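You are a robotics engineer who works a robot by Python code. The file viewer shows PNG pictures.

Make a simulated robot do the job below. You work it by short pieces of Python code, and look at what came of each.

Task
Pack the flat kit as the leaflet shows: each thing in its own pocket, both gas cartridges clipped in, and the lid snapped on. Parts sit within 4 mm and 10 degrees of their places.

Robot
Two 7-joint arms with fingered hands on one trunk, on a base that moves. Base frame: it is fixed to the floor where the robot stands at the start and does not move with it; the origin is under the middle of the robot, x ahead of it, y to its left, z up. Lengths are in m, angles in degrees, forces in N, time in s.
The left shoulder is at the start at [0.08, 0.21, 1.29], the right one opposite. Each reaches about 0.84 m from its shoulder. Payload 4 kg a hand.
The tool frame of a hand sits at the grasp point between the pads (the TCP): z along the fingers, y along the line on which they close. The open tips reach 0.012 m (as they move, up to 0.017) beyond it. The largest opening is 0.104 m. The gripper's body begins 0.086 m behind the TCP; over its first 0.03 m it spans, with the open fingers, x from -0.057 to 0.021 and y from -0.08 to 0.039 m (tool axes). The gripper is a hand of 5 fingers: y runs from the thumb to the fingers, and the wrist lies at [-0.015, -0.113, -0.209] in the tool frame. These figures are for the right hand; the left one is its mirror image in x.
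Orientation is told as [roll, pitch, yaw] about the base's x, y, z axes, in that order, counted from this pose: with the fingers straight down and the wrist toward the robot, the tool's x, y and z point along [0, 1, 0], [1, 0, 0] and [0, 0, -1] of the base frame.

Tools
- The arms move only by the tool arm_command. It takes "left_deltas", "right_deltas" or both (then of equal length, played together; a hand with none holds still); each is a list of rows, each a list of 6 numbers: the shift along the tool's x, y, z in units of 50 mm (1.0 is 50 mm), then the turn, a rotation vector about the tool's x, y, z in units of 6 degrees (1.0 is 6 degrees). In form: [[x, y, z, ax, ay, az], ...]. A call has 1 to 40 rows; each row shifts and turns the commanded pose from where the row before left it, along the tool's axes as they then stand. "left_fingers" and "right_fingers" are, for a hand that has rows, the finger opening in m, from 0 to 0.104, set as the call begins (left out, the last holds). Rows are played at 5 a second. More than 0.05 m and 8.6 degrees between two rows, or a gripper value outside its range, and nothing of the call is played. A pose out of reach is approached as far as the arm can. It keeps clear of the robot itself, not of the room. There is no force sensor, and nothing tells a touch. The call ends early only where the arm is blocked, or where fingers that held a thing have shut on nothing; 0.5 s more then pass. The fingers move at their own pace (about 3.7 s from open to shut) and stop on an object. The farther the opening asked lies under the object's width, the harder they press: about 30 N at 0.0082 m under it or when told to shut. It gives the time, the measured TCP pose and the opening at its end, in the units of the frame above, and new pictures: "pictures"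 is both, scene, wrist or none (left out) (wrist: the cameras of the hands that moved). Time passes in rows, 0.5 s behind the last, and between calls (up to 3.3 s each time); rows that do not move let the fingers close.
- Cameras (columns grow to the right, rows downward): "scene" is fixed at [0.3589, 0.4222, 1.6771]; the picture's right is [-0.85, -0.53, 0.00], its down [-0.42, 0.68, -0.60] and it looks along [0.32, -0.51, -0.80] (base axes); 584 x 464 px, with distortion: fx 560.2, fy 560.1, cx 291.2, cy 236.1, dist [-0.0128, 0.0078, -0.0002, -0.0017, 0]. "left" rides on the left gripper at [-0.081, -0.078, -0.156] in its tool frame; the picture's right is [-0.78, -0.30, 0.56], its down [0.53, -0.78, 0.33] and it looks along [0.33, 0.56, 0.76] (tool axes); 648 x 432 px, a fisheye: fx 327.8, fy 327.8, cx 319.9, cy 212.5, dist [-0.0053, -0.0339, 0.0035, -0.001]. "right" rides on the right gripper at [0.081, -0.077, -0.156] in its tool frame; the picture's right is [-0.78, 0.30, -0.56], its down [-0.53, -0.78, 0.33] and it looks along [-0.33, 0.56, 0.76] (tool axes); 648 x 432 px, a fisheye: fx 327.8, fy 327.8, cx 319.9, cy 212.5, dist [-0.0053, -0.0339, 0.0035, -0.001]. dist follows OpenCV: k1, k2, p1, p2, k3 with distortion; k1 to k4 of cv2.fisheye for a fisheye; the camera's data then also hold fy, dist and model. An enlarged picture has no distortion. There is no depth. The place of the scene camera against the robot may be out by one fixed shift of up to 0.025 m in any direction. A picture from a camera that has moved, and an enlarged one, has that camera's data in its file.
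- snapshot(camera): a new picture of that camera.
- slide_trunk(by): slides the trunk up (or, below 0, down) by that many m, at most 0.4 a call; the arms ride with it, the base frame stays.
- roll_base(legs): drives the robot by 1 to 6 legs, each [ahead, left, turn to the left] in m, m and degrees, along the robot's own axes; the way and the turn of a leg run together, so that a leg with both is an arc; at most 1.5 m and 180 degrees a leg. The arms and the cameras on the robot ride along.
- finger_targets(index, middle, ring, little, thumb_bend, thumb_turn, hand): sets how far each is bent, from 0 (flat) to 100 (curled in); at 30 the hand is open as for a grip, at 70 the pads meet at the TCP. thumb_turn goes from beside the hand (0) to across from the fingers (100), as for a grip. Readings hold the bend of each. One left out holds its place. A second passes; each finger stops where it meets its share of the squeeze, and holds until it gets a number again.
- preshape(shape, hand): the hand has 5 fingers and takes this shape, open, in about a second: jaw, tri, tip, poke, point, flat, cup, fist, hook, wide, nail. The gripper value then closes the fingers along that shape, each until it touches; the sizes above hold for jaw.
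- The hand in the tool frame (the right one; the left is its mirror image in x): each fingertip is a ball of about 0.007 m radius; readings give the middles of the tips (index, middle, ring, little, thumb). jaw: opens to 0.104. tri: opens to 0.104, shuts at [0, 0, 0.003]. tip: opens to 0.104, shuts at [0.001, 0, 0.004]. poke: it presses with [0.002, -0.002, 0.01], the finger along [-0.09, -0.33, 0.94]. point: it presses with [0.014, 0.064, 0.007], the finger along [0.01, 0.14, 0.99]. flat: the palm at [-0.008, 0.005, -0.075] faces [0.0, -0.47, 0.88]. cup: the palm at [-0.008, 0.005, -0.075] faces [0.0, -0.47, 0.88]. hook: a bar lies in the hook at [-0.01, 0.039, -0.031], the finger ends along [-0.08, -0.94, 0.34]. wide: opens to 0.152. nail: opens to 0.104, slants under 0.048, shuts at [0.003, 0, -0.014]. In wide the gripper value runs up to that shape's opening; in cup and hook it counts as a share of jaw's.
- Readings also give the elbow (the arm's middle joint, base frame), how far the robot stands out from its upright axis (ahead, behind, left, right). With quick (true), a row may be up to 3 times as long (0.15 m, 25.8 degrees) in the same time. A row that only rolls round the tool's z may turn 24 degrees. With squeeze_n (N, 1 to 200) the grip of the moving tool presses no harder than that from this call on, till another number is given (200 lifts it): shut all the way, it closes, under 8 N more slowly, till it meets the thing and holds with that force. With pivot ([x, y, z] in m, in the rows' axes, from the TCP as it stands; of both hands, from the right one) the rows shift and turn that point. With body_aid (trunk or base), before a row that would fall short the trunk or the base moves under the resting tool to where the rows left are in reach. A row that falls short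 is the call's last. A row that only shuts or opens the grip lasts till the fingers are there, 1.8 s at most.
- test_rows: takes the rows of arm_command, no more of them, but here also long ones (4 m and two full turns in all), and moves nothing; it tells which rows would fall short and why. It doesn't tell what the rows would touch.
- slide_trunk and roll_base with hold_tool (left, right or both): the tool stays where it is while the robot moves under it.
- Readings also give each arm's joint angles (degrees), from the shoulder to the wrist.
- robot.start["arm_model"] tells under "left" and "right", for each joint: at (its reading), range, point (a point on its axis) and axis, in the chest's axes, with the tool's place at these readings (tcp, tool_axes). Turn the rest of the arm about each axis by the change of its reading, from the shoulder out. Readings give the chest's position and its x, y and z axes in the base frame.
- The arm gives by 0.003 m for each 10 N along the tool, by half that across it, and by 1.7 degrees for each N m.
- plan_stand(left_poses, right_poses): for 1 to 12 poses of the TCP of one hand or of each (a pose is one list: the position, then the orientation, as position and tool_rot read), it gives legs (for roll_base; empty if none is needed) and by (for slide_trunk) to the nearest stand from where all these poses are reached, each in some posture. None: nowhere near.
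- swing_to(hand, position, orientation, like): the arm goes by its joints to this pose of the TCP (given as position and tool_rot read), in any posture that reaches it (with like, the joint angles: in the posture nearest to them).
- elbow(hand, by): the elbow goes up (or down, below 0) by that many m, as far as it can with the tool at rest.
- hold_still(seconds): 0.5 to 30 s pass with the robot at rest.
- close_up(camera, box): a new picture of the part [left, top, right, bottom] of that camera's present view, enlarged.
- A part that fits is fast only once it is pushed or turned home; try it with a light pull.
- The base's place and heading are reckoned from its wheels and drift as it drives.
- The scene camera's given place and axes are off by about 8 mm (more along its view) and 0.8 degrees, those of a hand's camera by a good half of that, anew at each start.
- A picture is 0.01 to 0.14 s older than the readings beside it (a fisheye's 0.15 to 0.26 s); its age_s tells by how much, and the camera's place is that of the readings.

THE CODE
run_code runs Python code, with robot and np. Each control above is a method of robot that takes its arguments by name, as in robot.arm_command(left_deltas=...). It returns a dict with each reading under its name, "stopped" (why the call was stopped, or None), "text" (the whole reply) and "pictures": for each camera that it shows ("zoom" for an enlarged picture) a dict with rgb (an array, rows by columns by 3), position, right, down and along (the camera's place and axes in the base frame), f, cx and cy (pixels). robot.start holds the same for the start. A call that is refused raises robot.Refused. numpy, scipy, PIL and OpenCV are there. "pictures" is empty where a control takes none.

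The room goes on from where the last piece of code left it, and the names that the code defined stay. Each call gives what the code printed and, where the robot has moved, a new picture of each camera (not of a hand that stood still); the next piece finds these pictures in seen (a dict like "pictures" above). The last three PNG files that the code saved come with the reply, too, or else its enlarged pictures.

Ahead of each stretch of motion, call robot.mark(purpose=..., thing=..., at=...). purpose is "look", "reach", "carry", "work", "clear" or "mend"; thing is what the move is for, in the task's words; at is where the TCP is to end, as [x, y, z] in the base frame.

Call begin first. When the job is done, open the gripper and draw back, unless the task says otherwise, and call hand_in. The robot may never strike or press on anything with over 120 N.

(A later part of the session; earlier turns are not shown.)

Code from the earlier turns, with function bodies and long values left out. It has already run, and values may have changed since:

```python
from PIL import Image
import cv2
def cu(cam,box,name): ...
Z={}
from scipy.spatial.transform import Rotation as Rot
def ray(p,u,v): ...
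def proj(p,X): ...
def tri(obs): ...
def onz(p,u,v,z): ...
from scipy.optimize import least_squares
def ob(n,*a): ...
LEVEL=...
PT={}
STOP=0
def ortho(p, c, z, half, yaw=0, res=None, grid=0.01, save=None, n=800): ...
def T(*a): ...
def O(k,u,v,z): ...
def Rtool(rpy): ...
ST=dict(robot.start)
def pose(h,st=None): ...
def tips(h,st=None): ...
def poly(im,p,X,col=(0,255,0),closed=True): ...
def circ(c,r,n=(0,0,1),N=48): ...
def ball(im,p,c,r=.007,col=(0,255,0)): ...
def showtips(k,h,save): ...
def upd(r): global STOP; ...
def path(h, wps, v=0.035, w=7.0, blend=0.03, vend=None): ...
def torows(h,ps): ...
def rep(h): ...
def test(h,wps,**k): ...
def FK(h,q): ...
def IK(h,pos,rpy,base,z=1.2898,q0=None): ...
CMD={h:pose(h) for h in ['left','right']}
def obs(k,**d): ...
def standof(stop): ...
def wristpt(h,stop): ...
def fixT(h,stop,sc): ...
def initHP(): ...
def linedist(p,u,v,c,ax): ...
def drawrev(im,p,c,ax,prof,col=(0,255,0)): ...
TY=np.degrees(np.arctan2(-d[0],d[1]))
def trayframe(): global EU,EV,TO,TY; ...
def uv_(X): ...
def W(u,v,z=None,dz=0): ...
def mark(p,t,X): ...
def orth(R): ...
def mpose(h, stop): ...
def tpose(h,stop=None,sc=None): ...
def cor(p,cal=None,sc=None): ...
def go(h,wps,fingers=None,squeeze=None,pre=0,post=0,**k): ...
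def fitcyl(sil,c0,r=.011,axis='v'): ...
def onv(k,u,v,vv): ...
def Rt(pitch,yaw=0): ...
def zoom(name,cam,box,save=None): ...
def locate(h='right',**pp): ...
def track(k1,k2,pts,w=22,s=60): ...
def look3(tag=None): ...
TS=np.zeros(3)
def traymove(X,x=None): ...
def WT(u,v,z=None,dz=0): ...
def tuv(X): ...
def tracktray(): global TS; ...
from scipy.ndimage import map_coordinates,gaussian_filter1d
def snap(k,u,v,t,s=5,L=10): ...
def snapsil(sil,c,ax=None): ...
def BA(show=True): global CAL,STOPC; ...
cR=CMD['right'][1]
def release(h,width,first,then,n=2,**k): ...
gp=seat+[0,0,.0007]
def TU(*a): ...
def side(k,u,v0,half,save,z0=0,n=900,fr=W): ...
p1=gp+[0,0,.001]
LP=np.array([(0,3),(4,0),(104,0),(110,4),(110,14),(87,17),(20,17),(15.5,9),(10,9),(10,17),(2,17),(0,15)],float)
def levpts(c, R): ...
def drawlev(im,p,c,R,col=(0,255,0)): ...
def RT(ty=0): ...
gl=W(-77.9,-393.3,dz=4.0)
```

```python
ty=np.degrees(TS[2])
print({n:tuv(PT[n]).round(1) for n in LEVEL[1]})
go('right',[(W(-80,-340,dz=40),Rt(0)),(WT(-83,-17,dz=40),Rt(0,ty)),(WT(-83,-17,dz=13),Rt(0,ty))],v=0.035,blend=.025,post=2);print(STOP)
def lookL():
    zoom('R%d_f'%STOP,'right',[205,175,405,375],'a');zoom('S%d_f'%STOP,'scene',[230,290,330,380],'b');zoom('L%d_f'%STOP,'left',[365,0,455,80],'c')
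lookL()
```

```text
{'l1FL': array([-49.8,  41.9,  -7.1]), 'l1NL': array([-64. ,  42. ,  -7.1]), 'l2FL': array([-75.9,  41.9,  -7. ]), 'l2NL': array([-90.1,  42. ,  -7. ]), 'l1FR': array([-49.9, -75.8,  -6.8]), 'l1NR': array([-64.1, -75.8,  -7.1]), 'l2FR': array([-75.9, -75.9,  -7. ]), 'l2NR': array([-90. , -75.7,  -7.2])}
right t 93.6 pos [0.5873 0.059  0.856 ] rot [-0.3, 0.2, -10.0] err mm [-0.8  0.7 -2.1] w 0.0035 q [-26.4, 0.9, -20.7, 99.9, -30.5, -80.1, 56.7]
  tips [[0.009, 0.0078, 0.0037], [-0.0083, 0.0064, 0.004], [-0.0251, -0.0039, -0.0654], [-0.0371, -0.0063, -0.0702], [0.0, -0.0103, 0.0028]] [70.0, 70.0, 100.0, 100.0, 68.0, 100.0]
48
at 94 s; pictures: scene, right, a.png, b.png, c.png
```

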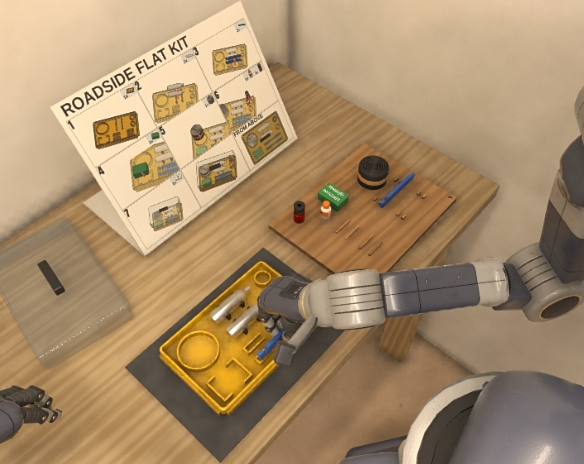

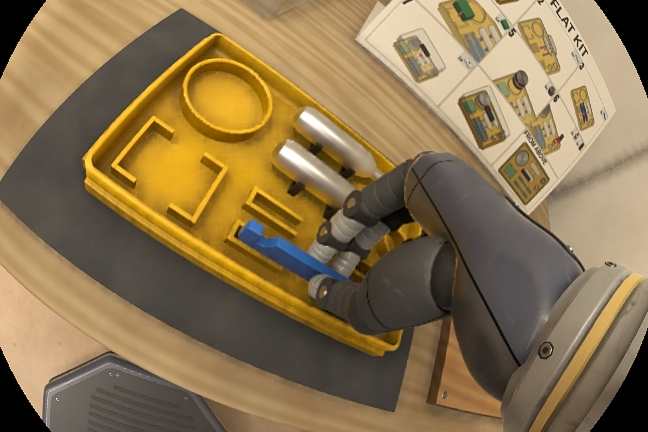

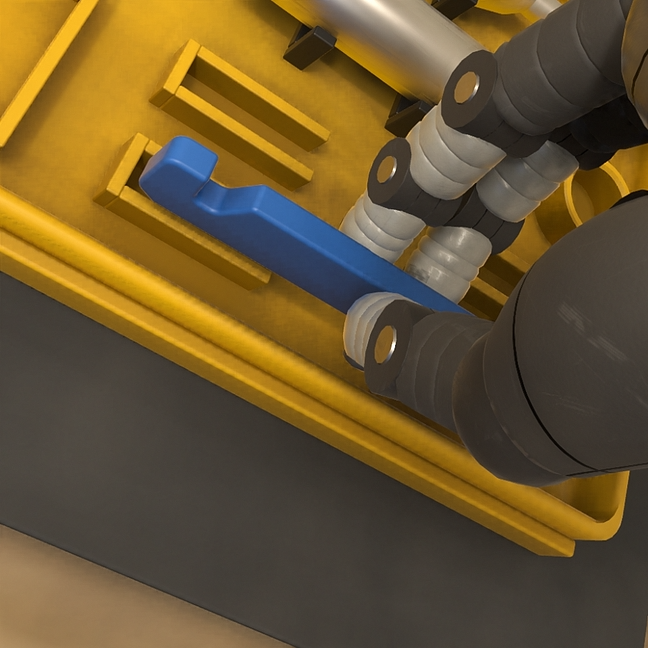

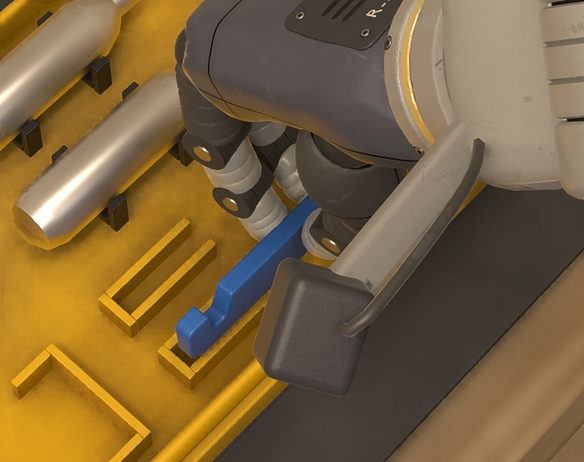

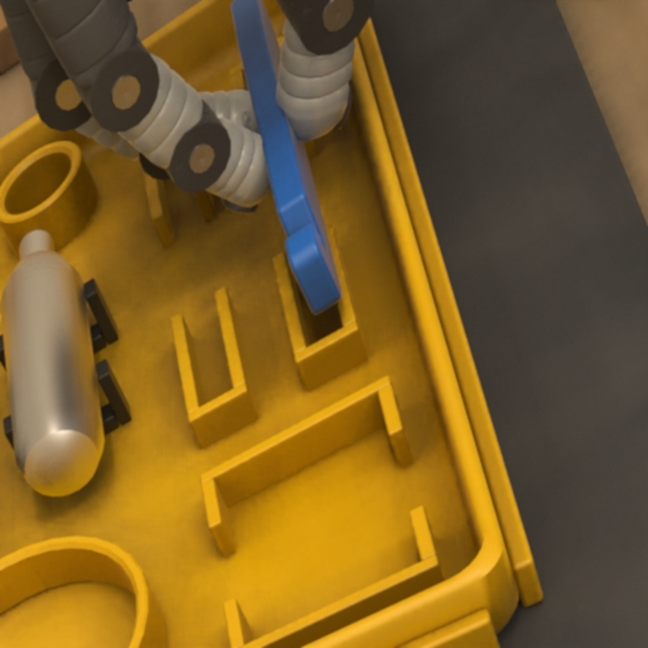

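```python
from scipy.spatial import ConvexHull
def hsv(k): return cv2.cvtColor(cv2.GaussianBlur(Z[k]['rgb'],(0,0),1.0),cv2.COLOR_RGB2HSV).astype(int)
def edgepts(k,kind,near=None,rad=12):
    im=cv2.GaussianBlur(Z[k]['rgb'].astype(np.float32),(0,0),.8);r,g,b=im[...,0],im[...,1],im[...,2]
    sc={'blue':b-r,'green':g-r}[kind];m=(sc>8).astype(np.uint8);m=cv2.morphologyEx(m,cv2.MORPH_OPEN,np.ones((5,5)))
    bg=(r-b)>.45*r;out=[]
    for c in cv2.findContours(m,cv2.RETR_EXTERNAL,cv2.CHAIN_APPROX_NONE)[0]:
        c=c[:,0].astype(float)
        if len(c)<80: continue
        for i in range(0,len(c),5):
            t=c[(i+5)%len(c)]-c[i-5];t/=np.linalg.norm(t)+1e-9;n=np.array([-t[1],t[0]]);o=np.arange(-5,7.01,.25);X=c[i]+o[:,None]*n
            if X.min()<1 or X[:,0].max()>m.shape[1]-2 or X[:,1].max()>m.shape[0]-2: continue
            s=map_coordinates(sc,[X[:,1],X[:,0]],order=1)
            if s[0]<8 or not bg[int(X[-1,1]),int(X[-1,0])] or not bg[int(X[-9,1]),int(X[-9,0])]: continue
            out.append(X[np.argmax(s<(s[2]+s[-3])/2)])
    out=np.array(out)
    if near is not None: out=out[abs(sdist(near,out))<rad]
    return out
def sdist(V,pts):
    h=ConvexHull(V);A=V[h.vertices];B=np.roll(A,-1,0);d=B-A
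    t=np.clip(((pts[:,None]-A)*d).sum(2)/(d*d).sum(1),0,1);D=np.linalg.norm(pts[:,None]-A-t[...,None]*d,axis=2).min(1)
    return np.where((pts@h.equations[:,:2].T+h.equations[:,2]).max(1)>0,D,-D)
def levV(T_=6.8,H=17,L=109.5,r=1.):
    pr=[(r,4),(4.5,r),(L-7,r),(L-r,4.5),(L-r,H-3.5),(86.5,H-r),(3,H-r),(r,H-3)]
    return np.array([(t,L/2-s,h-H) for s,h in pr for t in(-T_/2+r,T_/2-r)])/1000
def fitobj(ks,kind,V,c0,R0_,r=.001,rad=14,prior=(.01,.01,.01,.2,.2,.2),show='abc',notch=False):
    ps={k:cor(Z[k]) for k in ks};x=np.zeros(6)
    def X(x,V=V): return c0+R0_@x[:3]+V@(R0_@Rot.from_rotvec(x[3:]).as_matrix()).T
    for it,rd in enumerate([rad,rad/2,4]):
        E={k:edgepts(k,kind,proj(ps[k],X(x)),rd+r*ps[k]['f']/((c0-ps[k]['position'])@ps[k]['along'])) for k in ks}
        if notch:
            for k in ks:
                N=proj(ps[k],X(x,np.array([(t,v,h) for t in(-.003,.003) for v in(.0345,.046) for h in(0,-.007)])));E[k]=E[k][sdist(N,E[k])>3] if k[0]!='L' else E[k]
        def f(x): return np.concatenate([sdist(proj(ps[k],X(x)),E[k])-r*ps[k]['f']/((c0-ps[k]['position'])@ps[k]['along']) for k in ks]+[x/np.array(prior)])
        s=least_squares(f,x,x_scale=[.001]*3+[.02]*3,loss='soft_l1',f_scale=.7,diff_step=None);x=s.x
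    print('n',[len(E[k]) for k in ks],'median res px',np.median(abs(s.fun[:-6])).round(2),'rot(u,v,z)',np.degrees(x[3:]).round(2))
    for k,nm in zip(ks,show):
        im=Z[k]['rgb'].copy();uv=proj(ps[k],X(x));cv2.polylines(im,[np.round(uv[ConvexHull(uv).vertices]*16).astype(np.int32)],True,(0,255,0),1,cv2.LINE_AA,4)
        for e in E[k]: cv2.circle(im,tuple(np.round(e).astype(int)),1,(255,0,0),-1)
        Image.fromarray(im).save(nm+'.png')
    return c0+R0_@x[:3],R0_@Rot.from_rotvec(x[3:]).as_matrix()
locate(R48_f=dict(l1FL=(190,38),l1NL=(162,88),l2FL=(138,131),l2NL=(105,190),c2LN=(325,36)))
locate('left',L48_f=dict(l1FL=(189,417),l1NL=(247,389),l2FL=(295,361),l2NL=(358,327),pFR=(201,476),pNR=(389,376),pNL=(438,565)))
P,R=tpose('right');print('tcp',tuv(P),'cmd',tuv(CMD['right'][0]))
for T_,H in[(6.8,17),(7,18),(6.5,18)]:
    c,Ro=fitobj(['R48_f','S48_f','L48_f'],'blue',levV(T_,H),P+[0,0,.0025],RT(ty),notch=True)
    print(T_,H,'top mid',tuv(c),'bottom ends',tuv(c+Ro@[0,.0548,-H/1000]),tuv(c+Ro@[0,-.0548,-H/1000]))
```

```text
locate res [ 0.2  0.4  0.1 -0.5 -0.8  1.2 -0.1 -0.8  0.6 -0.1] tcp [-84.9 -15.4  10.7] rot [ 0.02  0.04 -0.03]
locate res [-0.1  3.2 -0.6 -0.1  1.5  0.  -0.1  0.3 -1.5 -0.6  1.3 -0.6 -0.3 -0.7] tcp [ -2.1 361.  116.2] rot [ 0.07  0.15 -0.04]
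tcp [-84.7254 -15.4289  10.7263] cmd [-83. -17.  13.]
n [74, 36, 53] median res px 0.48 rot(u,v,z) [-0.63  5.61 -0.12]
6.8 17 top mid [-84.2343 -15.9761  14.0445] bottom ends [-85.8104  38.6363  -3.478 ] [-85.9834 -70.9569  -2.2679]
n [73, 35, 53] median res px 0.4 rot(u,v,z) [-0.03  2.75  0.06]
7 18 top mid [-84.4979 -16.2503  14.1938] bottom ends [-85.4218  38.5402  -3.8114] [-85.2981 -71.0597  -3.7598]
n [73, 35, 53] median res px 0.37 rot(u,v,z) [-0.18  4.8  -0.  ]
6.5 18 top mid [-84.1622 -16.1956  14.1593] bottom ends [-85.6715  38.5485  -3.9471] [-85.664  -71.0509  -3.6081]
at 94 s; pictures: a.png, b.png, c.png
```

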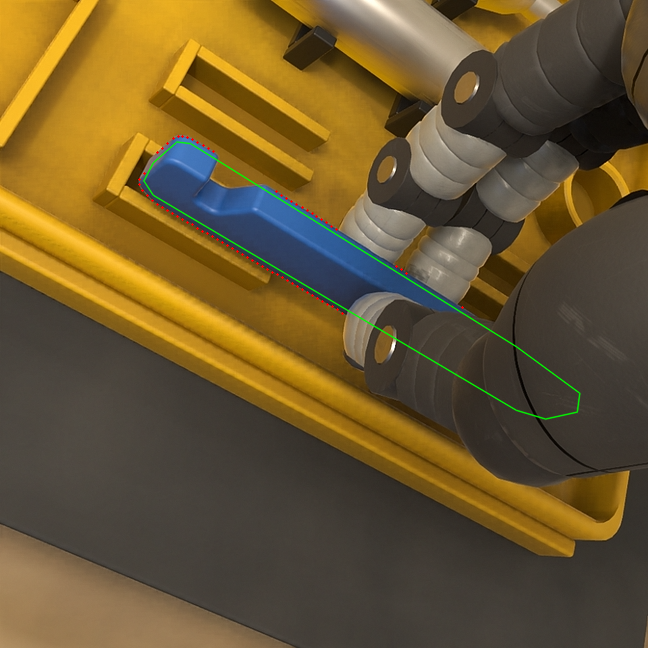

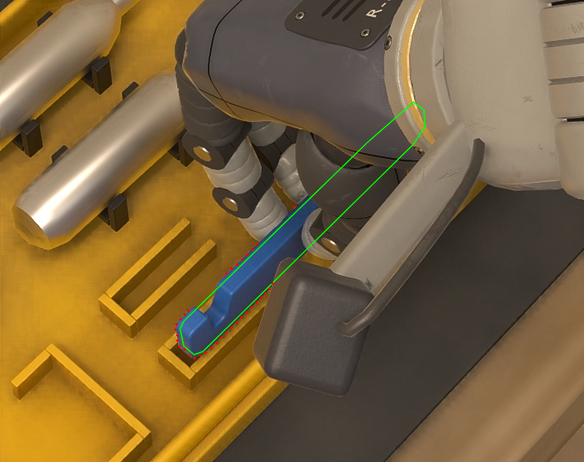

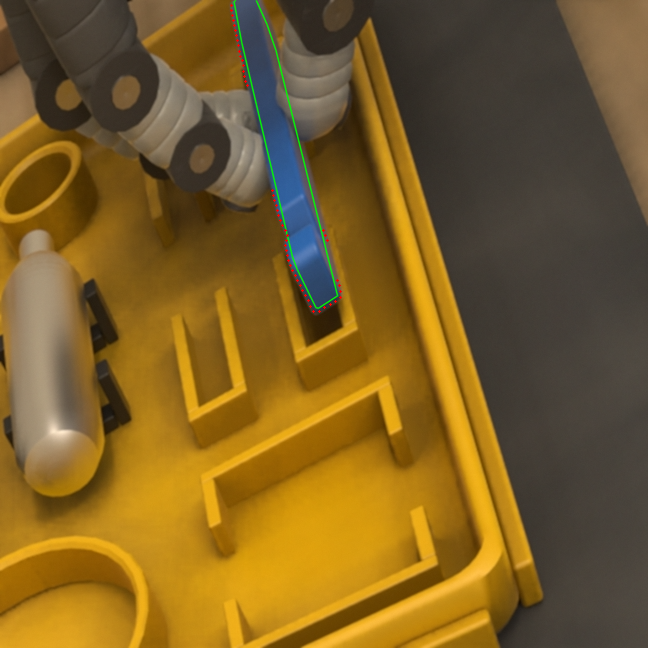

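```python
cp,cR=CMD['right']
p1=cp+EU*.0018-EV*.0007+[0,0,-.0017]
go('right',[(p1,Rt(-3,ty))],v=0.003,post=1);print(STOP)
lookL()
def relocate(h,k0,k1,d,s=30,w=14):
    tr=track(k0,k1,list(d.values()),w=w,s=s);d1={n:(u+t[0],v+t[1]) for (n,(u,v)),t in zip(d.items(),tr) if t[2]>.9}
    locate(h,**{k1:d1});return d1
dR=dict(l1FL=(190,38),l1NL=(162,88),l2FL=(138,131),l2NL=(105,190),c2LN=(325,36));dL=dict(l1NL=(247,389),l2FL=(295,361),l2NL=(358,327),pFR=(201,476),pNR=(389,376),pNL=(438,565))
k=str(STOP);relocate('right','R48_f','R%s_f'%k,dR);relocate('left','L48_f','L%s_f'%k,dL)
def levfit(k,dz=.003,cams='RSL'):
    P,R=tpose('right');c,Ro=fitobj([x+'%s_f'%k for x in cams],'blue',levV(6.8,18),P+[0,0,dz],RT(ty),notch=True)
    print('tcp',tuv(P),'top mid',tuv(c),'bottom ends',tuv(c+Ro@[0,.0548,-.018]),tuv(c+Ro@[0,-.0548,-.018]));return c,Ro
levfit(k);
```

```text
right t 94.5 pos [0.589  0.0575 0.8547] rot [-0.2, -3.0, -10.2] err mm [-0.7  0.2 -1.7] w 0.0035 q [-26.9, -0.7, -21.2, 99.8, -34.3, -77.7, 58.9]
  tips [[0.009, 0.0078, 0.0037], [-0.0083, 0.0064, 0.004], [-0.0251, -0.0039, -0.0654], [-0.0371, -0.0063, -0.0702], [0.0, -0.0103, 0.0028]] [70.0, 70.0, 100.0, 100.0, 68.0, 100.0]
49
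locate res [-0.5  0.8  0.2 -0.5 -0.6  0.9  0.4 -0.8  0.6 -0.4] tcp [-82.2 -16.2   9.5] rot [ 0.02 -0.02  0.02]
locate res [-0.6  0.4  1.2  0.2 -0.   0.6 -1.6 -0.1  1.4 -0.5 -0.3 -0.5] tcp [ -1.8 361.1 116.2] rot [ 0.04  0.07 -0.12]
n [75, 20, 55] median res px 0.26 rot(u,v,z) [ 0.15 -0.31 -0.  ]
tcp [-81.9947 -16.2875   9.5063] top mid [-82.4921 -17.0455  13.9329] bottom ends [-82.3948  37.8     -3.928 ] [-82.3951 -71.7997  -4.2056]
at 95 s; pictures: scene, right, a.png, b.png, c.png
```

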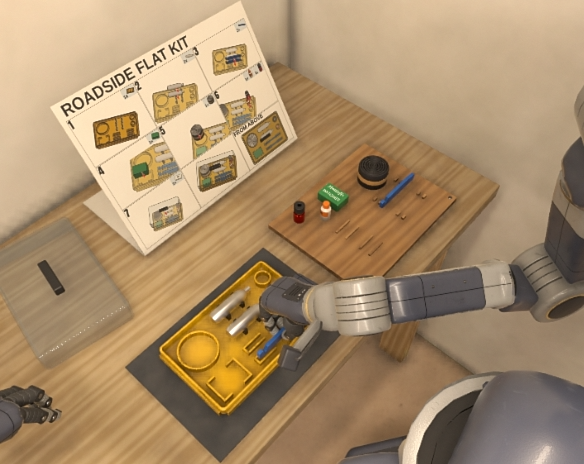

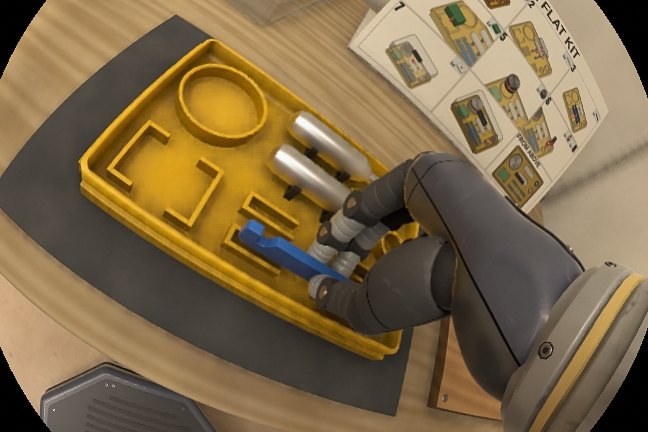

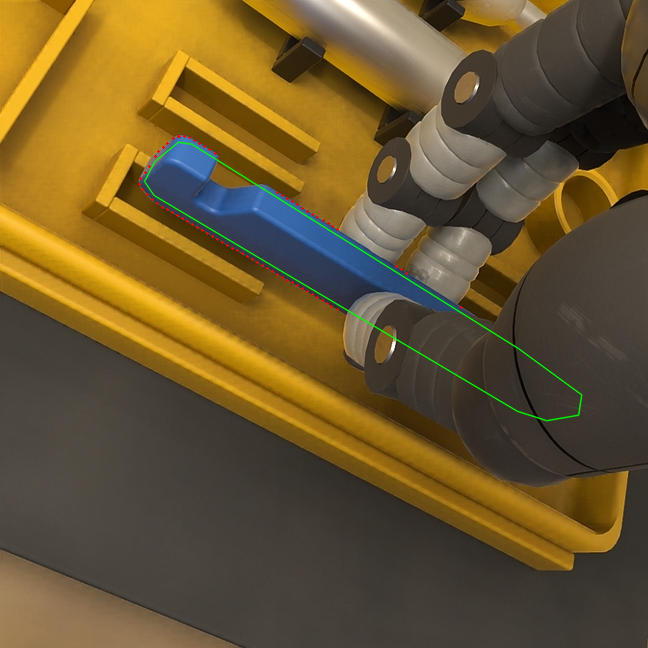

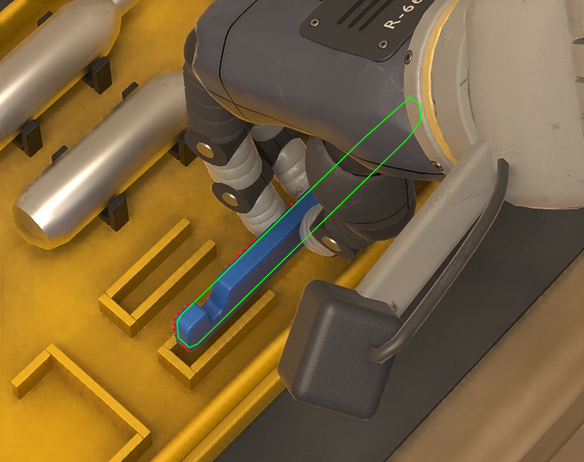

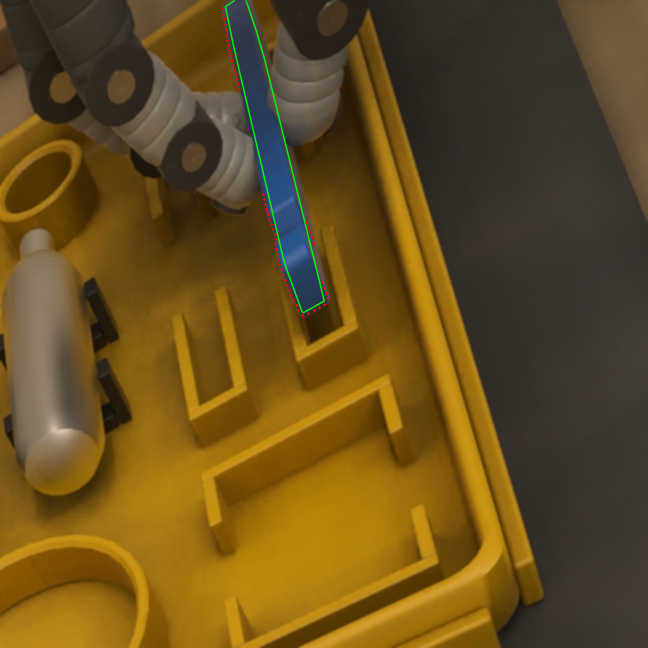

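```python
cp,cR=CMD['right']
p1=cp-EU*.0005+[0,0,-.001]
go('right',[(p1,cR),(p1+[0,0,-.0045],cR)],v=0.003,blend=.001,post=1)
lookL();t=track('R49_f','R%d_f'%STOP,[(195,175),(245,205)],w=18,s=25);print(t)
if max(abs(t[0][0]),abs(t[0][1]))<3:
    go('right',[(p1+[0,0,-.009],cR)],v=0.003,post=1);lookL();print(track('R49_f','R%d_f'%STOP,[(195,175),(245,205)],w=18,s=25))
k=str(STOP);print(k);relocate('right','R48_f','R%s_f'%k,dR,s=45);relocate('left','L48_f','L%s_f'%k,dL);levfit(k);
```

```text
right t 95.8 pos [0.59   0.0576 0.851 ] rot [-0.3, -3.0, -10.1] err mm [0.8 0.2 0.1] w 0.0035 q [-26.7, -0.9, -21.1, 99.3, -34.4, -76.9, 59.1]
  tips [[0.009, 0.0078, 0.0037], [-0.0083, 0.0064, 0.004], [-0.0251, -0.0039, -0.0654], [-0.0371, -0.0063, -0.0702], [0.0, -0.0103, 0.0028]] [70.0, 70.0, 100.0, 100.0, 68.0, 100.0]
[(0.0, -0.0, 1.0), (0.0, -0.0, 0.99)]
right t 96.9 pos [0.5899 0.0581 0.8475] rot [-0.4, -3.0, -10.1] err mm [0.7 0.7 1.1] w 0.0035 q [-26.7, -1.0, -21.1, 98.5, -34.5, -76.3, 59.6]
  tips [[0.009, 0.0078, 0.0037], [-0.0083, 0.0064, 0.004], [-0.0251, -0.0039, -0.0654], [-0.0371, -0.0063, -0.0702], [0.0, -0.0103, 0.0028]] [70.0, 70.0, 100.0, 100.0, 68.0, 100.0]
[(-1.4, 1.0, 0.98), (-0.8, 0.8, 0.98)]
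51
locate res [ 0.1  0.2  0.5 -0.6 -0.9  1.4  0.3 -0.8] tcp [-81.7 -17.    2.2] rot [-0.02  0.01 -0.03]
locate res [-0.8  0.5  1.2  0.3  0.1  0.4 -1.6 -0.2  1.2 -0.4 -0.2 -0.6] tcp [ -2.  361.1 116.2] rot [ 0.04  0.09 -0.11]
n [61, 19, 67] median res px 0.32 rot(u,v,z) [-0.03 -1.21  0.12]
tcp [-81.4883 -16.9866   2.1747] top mid [-81.8103 -17.6953   6.0164] bottom ends [-81.5492  37.0946 -12.0125] [-81.3112 -72.5052 -11.9466]
at 97 s; pictures: scene, right, a.png, b.png, c.png
```

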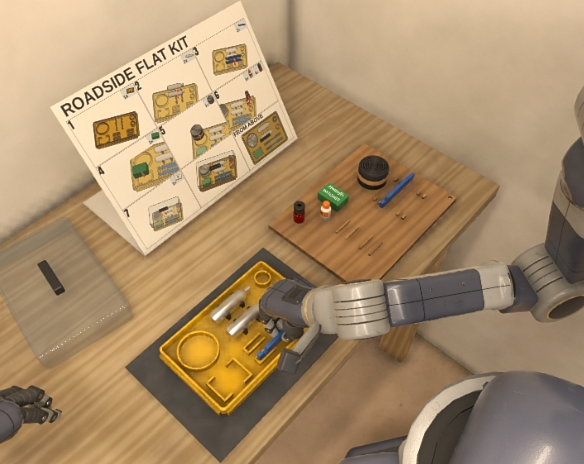

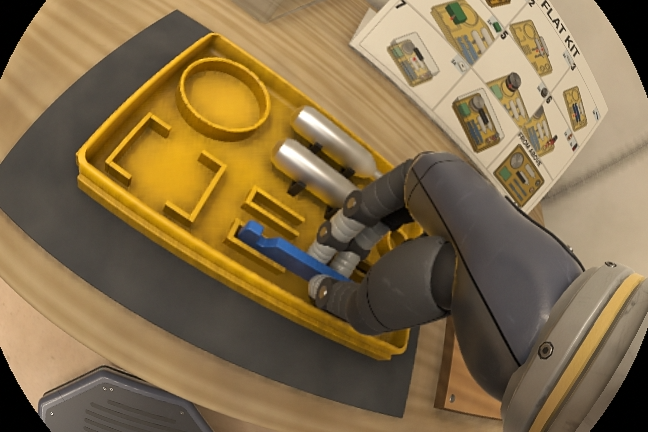

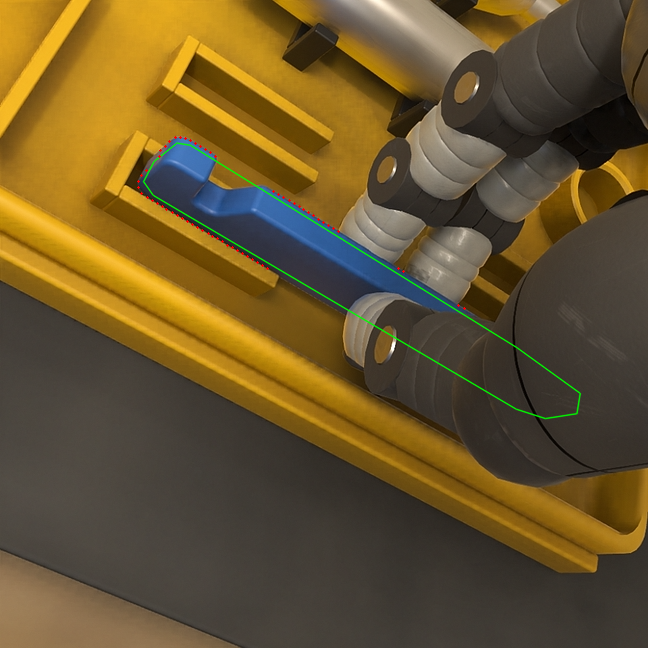

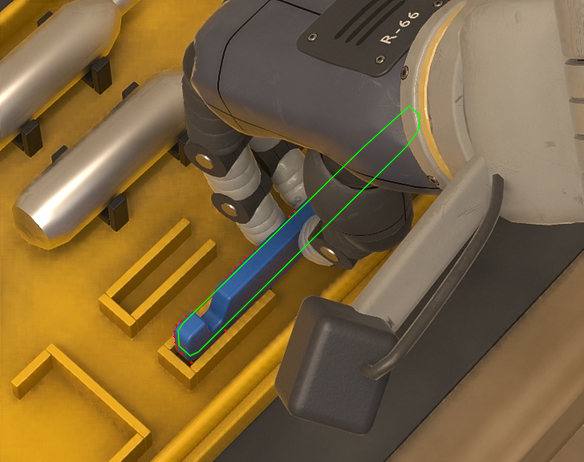

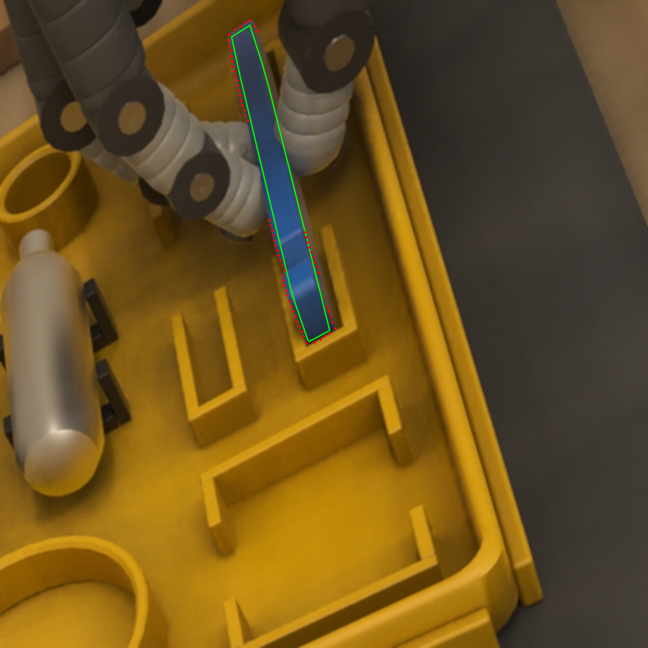

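```python
cp,cR=CMD['right']
p1=cp-EU*.001+[0,0,-.0022]
go('right',[(p1,cR)],v=0.003)
mark('clear','first tyre lever',p1+[0,0,.04])
release('right',0.0125,(p1,cR),[(p1+[0,0,.03],cR)],n=3,v=0.008);print(STOP)
lookL();zoom('S%d_l'%STOP,'scene',[365,165,440,228],'a');
```

```text
right t 97.8 pos [0.5885 0.0589 0.8439] rot [-0.2, -3.0, -10.1] err mm [ 0.3  1.4 -0.3] w 0.0035 q [-26.9, -1.1, -21.2, 98.2, -34.8, -76.0, 60.1]
  tips [[0.009, 0.0078, 0.0037], [-0.0083, 0.0064, 0.004], [-0.0251, -0.0039, -0.0654], [-0.0371, -0.0063, -0.0702], [0.0, -0.0103, 0.0028]] [70.0, 70.0, 100.0, 100.0, 68.0, 100.0]
right t 100.9 pos [0.5888 0.0577 0.8732] rot [-0.3, -3.0, -10.0] err mm [ 0.6  0.2 -1. ] w 0.011 q [-27.0, 0.3, -21.4, 102.6, -33.7, -81.1, 57.1]
  tips [[0.0092, 0.0131, 0.0041], [-0.009, 0.0132, 0.0038], [-0.0248, -0.0072, -0.0562], [-0.0377, -0.0064, -0.0625], [0.0, -0.0152, 0.0033]] [65.0, 65.0, 95.0, 97.0, 65.0, 100.0]
53
at 101 s; pictures: scene, right, b.png, c.png, a.png
```

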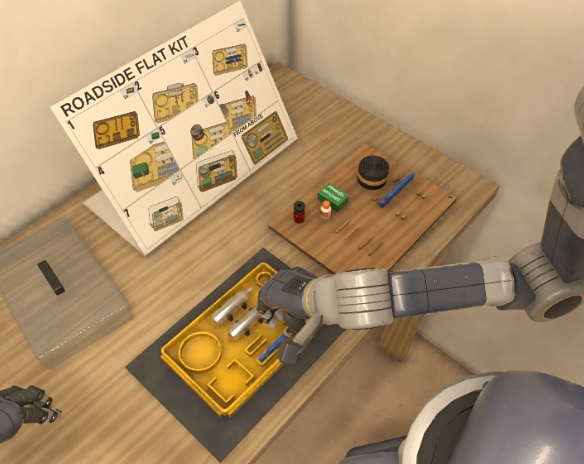

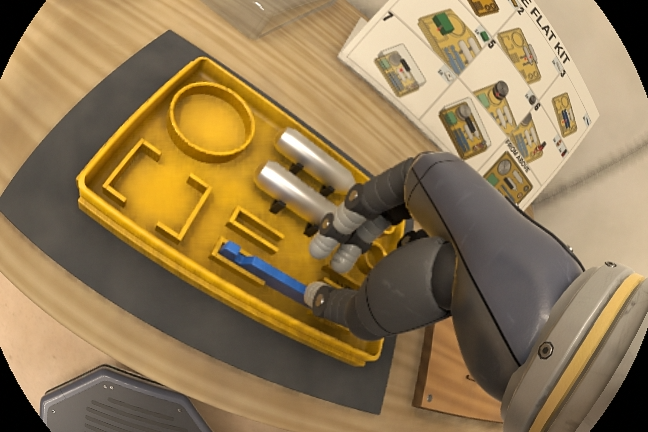

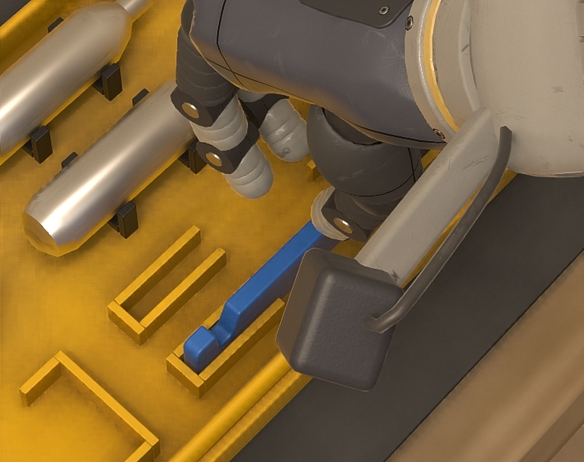

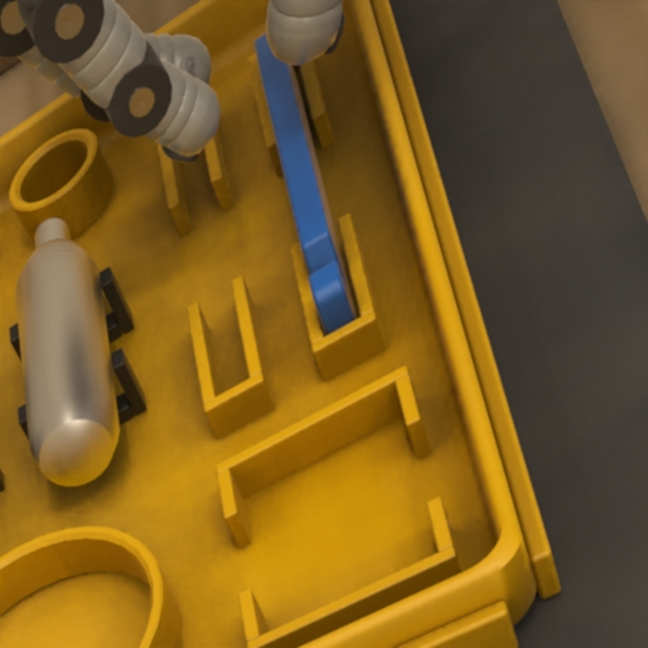

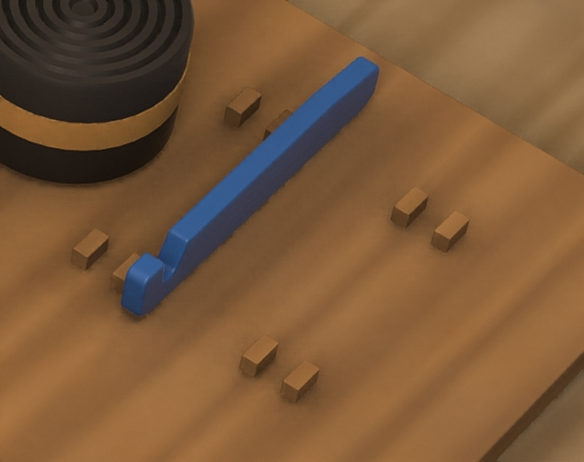

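```python
gl=W(-39,-400.5,dz=4)
mark('reach','second tyre lever',gl)
go('right',[(W(-75,-70,dz=50),Rt(-6)),(W(-52,-400.5,dz=50),Rt(-18)),(W(-41,-400.5,dz=25),Rt(-18))],fingers=0.017,v=0.04,blend=.02,post=2);print(STOP)
tracktray()
zoom('R%d_f'%STOP,'right',[205,175,405,375],'a');zoom('R%d_b'%STOP,'right',[130,40,380,280],'b');zoom('S%d_f'%STOP,'scene',[355,155,440,228],'c');
```

```text
right t 104.2 pos [ 0.5662 -0.3281  0.8699] rot [-0.2, -17.9, -9.4] err mm [ 0.2 -1.1 -0.2] w 0.015 q [-43.4, -49.0, 51.3, 105.6, 34.6, -18.9, 3.6]
  tips [[0.0091, 0.0148, 0.0043], [-0.0093, 0.0163, 0.0041], [-0.0252, -0.0064, -0.0553], [-0.0356, -0.0077, -0.0621], [0.0, -0.017, 0.0027]] [63.0, 63.0, 95.0, 96.0, 64.0, 100.0]
54
tray shift [-4.22 -1.14] -0.9 n ['pFL', 'pNL', 'pNR', 'pFR', 'l1NL', 'l2NL', 'l1NR', 'l2NR'] maxres 0.26
at 104 s; pictures: scene, right, a.png, b.png, c.png
```

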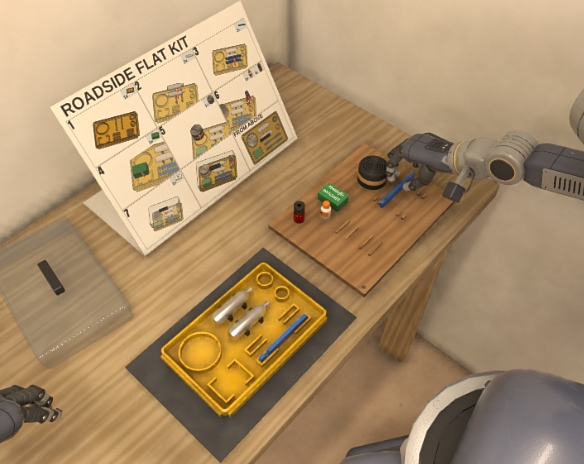

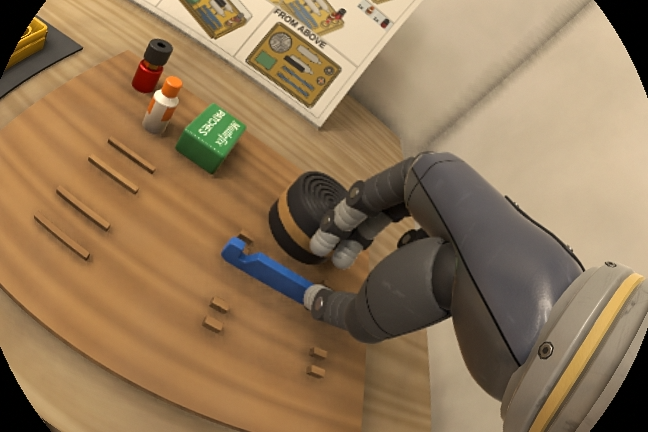

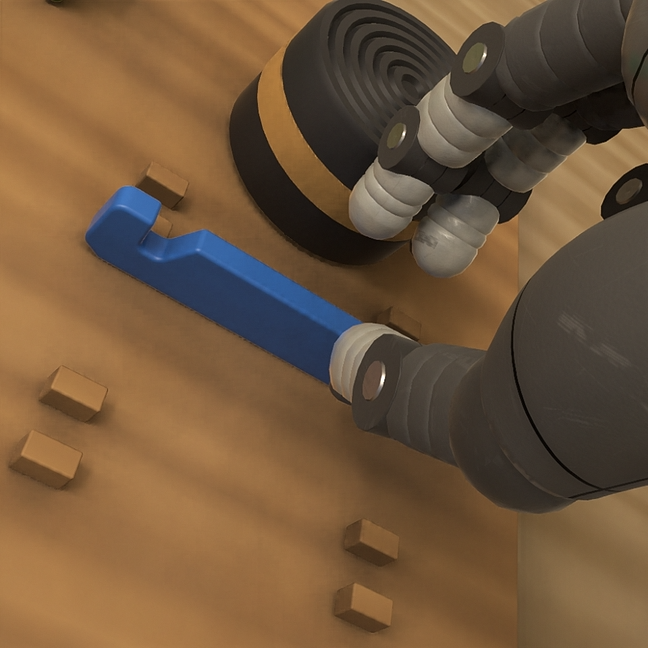

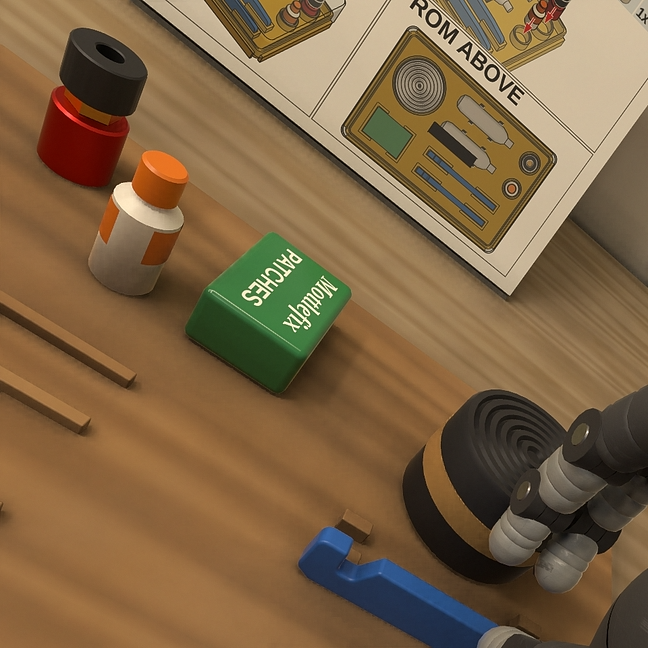

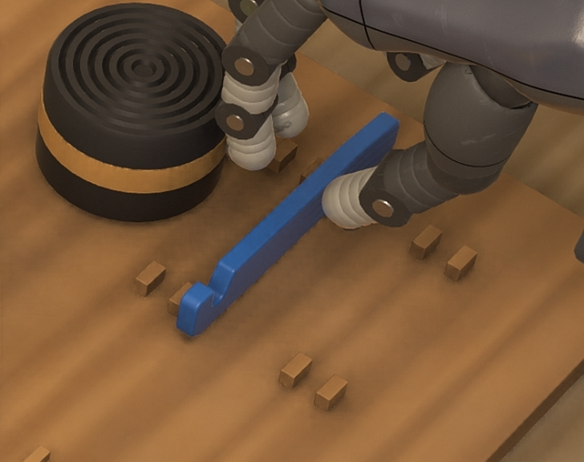

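```python
print(ST['right_elbow'],ST['stands out'])
locate(R54_b=dict(infl=(111,54),glue=(166,166)),R54_f=dict(tube=(412,85)))
P,R=tpose('right');print('cmd',uv_(CMD['right'][0]))
c,Ro=fitobj(['R54_f','S53_l','R47_f'][:2],'blue',levV(6.6,18),W(-38,-402,dz=8),RT(0),notch=True)
print('top mid',uv_(c),'bottom ends',uv_(c+Ro@[0,.0548,-.018]),uv_(c+Ro@[0,-.0548,-.018]))
for n,a in dict(dip=('R54_f',397,135,'S54_f',235,122),pip=('R54_f',475,57,'S54_f',244,67),th=('R54_f',374,381,'S54_f',384,209),it=('R54_f',378,211,'S54_f',252,149)).items():
    X,e=T(*a);print(n,uv_(X),R.T@(X-P),e)
```

```text
[0.1027, -0.285, 1.1022] [0.593, 0.27, 0.515, 0.463]
locate res [-0.4 -1.2  0.6  1.   0.1  0.1] tcp [ -40.9 -402.5   26.8] rot [ 0.04 -0.12  0.  ]
cmd [ -41.  -400.5   25. ]
n [97, 106] median res px 0.3 rot(u,v,z) [ 0.05  0.81 -0.05]
top mid [ -37.5399 -402.954     7.061 ] bottom ends [ -37.7428 -348.1397  -10.8941] [ -37.8477 -457.7396  -10.9803]
dip [ -21.0932 -386.3211   44.8886] [ 0.016   0.0244 -0.0111] [0.4 0.4]
pip [ -21.5051 -384.1754   70.4535] [ 0.0181  0.032  -0.0355] [0.6 0.6]
th [ -70.883  -395.4423   35.3767] [ 0.0071 -0.0259 -0.0174] [0.4 0.4]
it [ -23.595  -396.072    27.0617] [0.0063 0.0165 0.0051] [0.3 0.3]
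at 104 s; pictures: a.png, b.png
```

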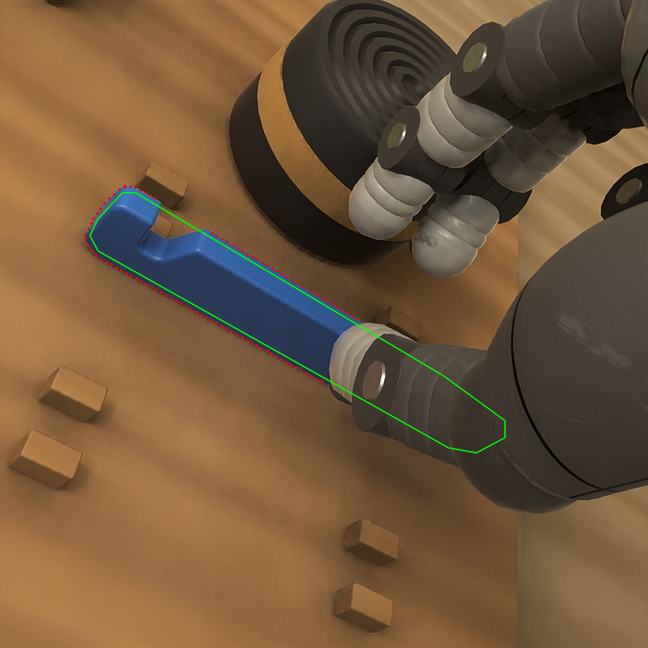

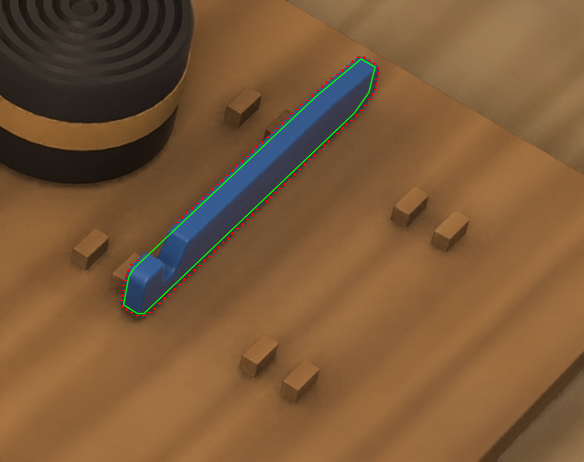

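```python
gl=W(-39.5,-401.3,dz=3.8)
go('right',[(gl,Rt(-18))],v=0.007)
g2=gl+EU*.0012
go('right',[(g2,Rt(-18))],fingers=0.0,squeeze=9,pre=1,post=5)
zoom('Rg_f','right',[205,175,405,375],'a');zoom('Sg_f','scene',[355,155,440,228],'c');print(track('S54_f','Sg_f',[(143,68),(195,305)]))
```

```text
right t 105.8 pos [ 0.5681 -0.3279  0.8501] rot [-0.1, -18.1, -9.4] err mm [0.8 0.1 1.2] w 0.016 q [-43.9, -47.3, 49.9, 101.7, 34.0, -15.9, 2.8]
  tips [[0.0091, 0.0148, 0.0043], [-0.008, 0.0162, 0.0033], [-0.0252, -0.0064, -0.0553], [-0.0356, -0.0077, -0.0621], [0.0001, -0.017, 0.0035]] [63.0, 63.0, 95.0, 96.0, 64.0, 100.0]
right t 108.0 pos [ 0.5695 -0.3286  0.8489] rot [-0.1, -17.9, -9.5] err mm [ 1.  -0.4 -0. ] w 0.0025 q [-44.1, -47.1, 50.0, 101.5, 34.0, -16.0, 2.8]
  tips [[0.0095, 0.0068, 0.0037], [-0.0092, 0.0067, 0.004], [-0.0251, -0.0057, -0.065], [-0.0367, -0.0062, -0.0695], [-0.0003, -0.0098, 0.003]] [69.0, 70.0, 100.0, 100.0, 68.0, 100.0]
[(-14.1, -2.2, 0.96), (1.3, -0.8, 0.89)]
at 108 s; pictures: scene, right, a.png, c.png
```

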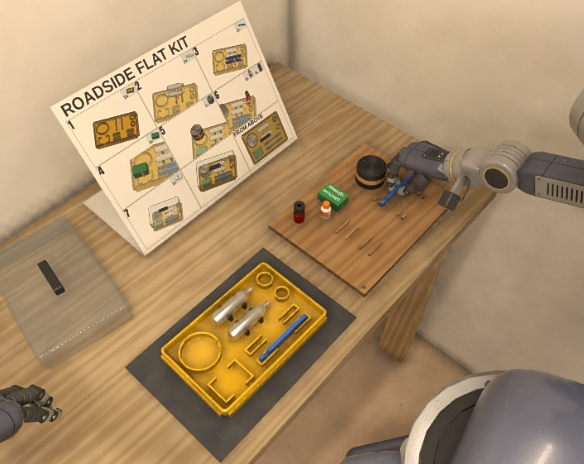

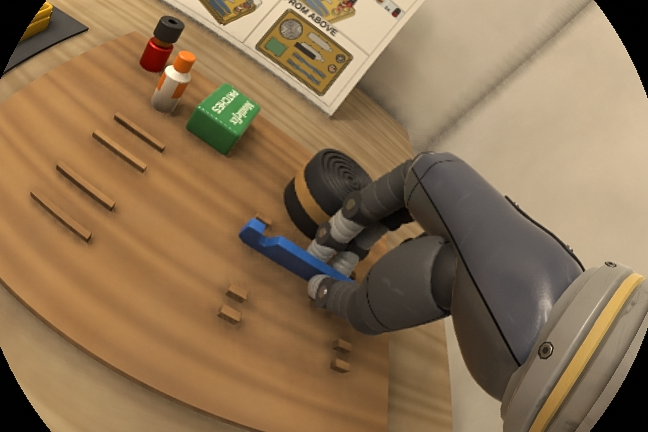

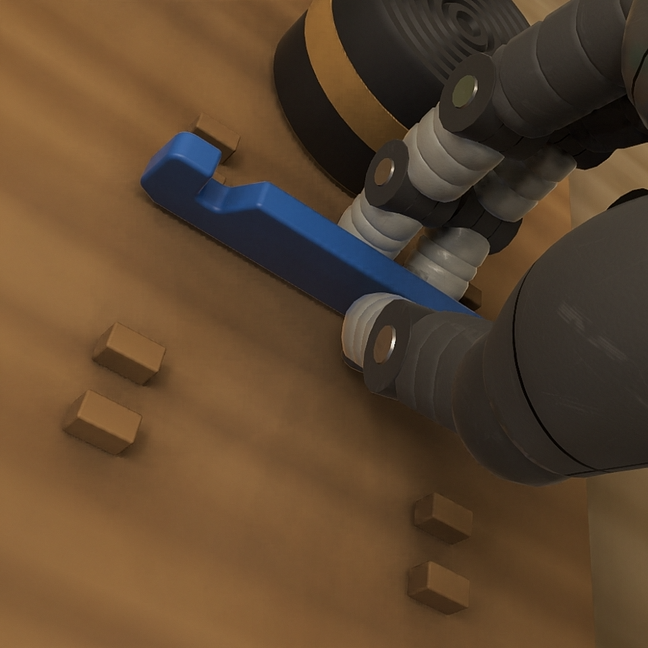

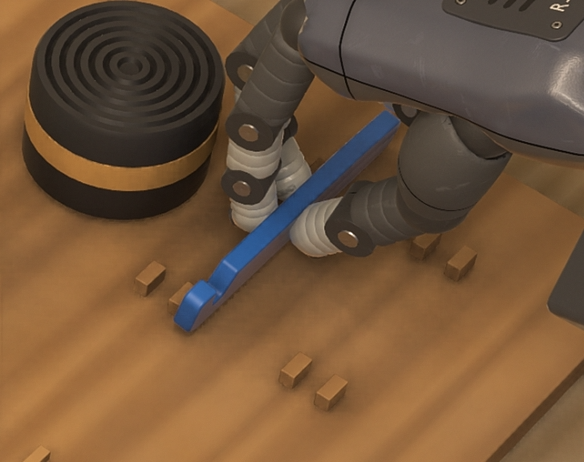

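```python
ty=np.degrees(TS[2])
mark('carry','second tyre lever',WT(-57,-17,dz=3))
go('right',[(g2+[0,0,.036]-EU*.012,Rt(-17)),(WT(-58,-17,dz=40),Rt(-8,ty)),(WT(-57.5,-17.5,dz=14),Rt(-8,ty))],v=0.03,blend=.018,post=3);print(STOP)
lookL()
```

```text
right t 112.1 pos [0.6077 0.0535 0.8587] rot [-0.1, -7.8, -10.4] err mm [-1.1 -0.5 -0.4] w 0.0027 q [-22.0, -1.1, -25.4, 98.7, -39.0, -73.6, 60.6]
  tips [[0.0095, 0.0068, 0.0037], [-0.0092, 0.0067, 0.004], [-0.0249, -0.0043, -0.0665], [-0.0367, -0.0062, -0.0695], [-0.0003, -0.0098, 0.003]] [70.0, 70.0, 100.0, 100.0, 68.0, 100.0]
57
at 112 s; pictures: scene, right, a.png, b.png, c.png
```

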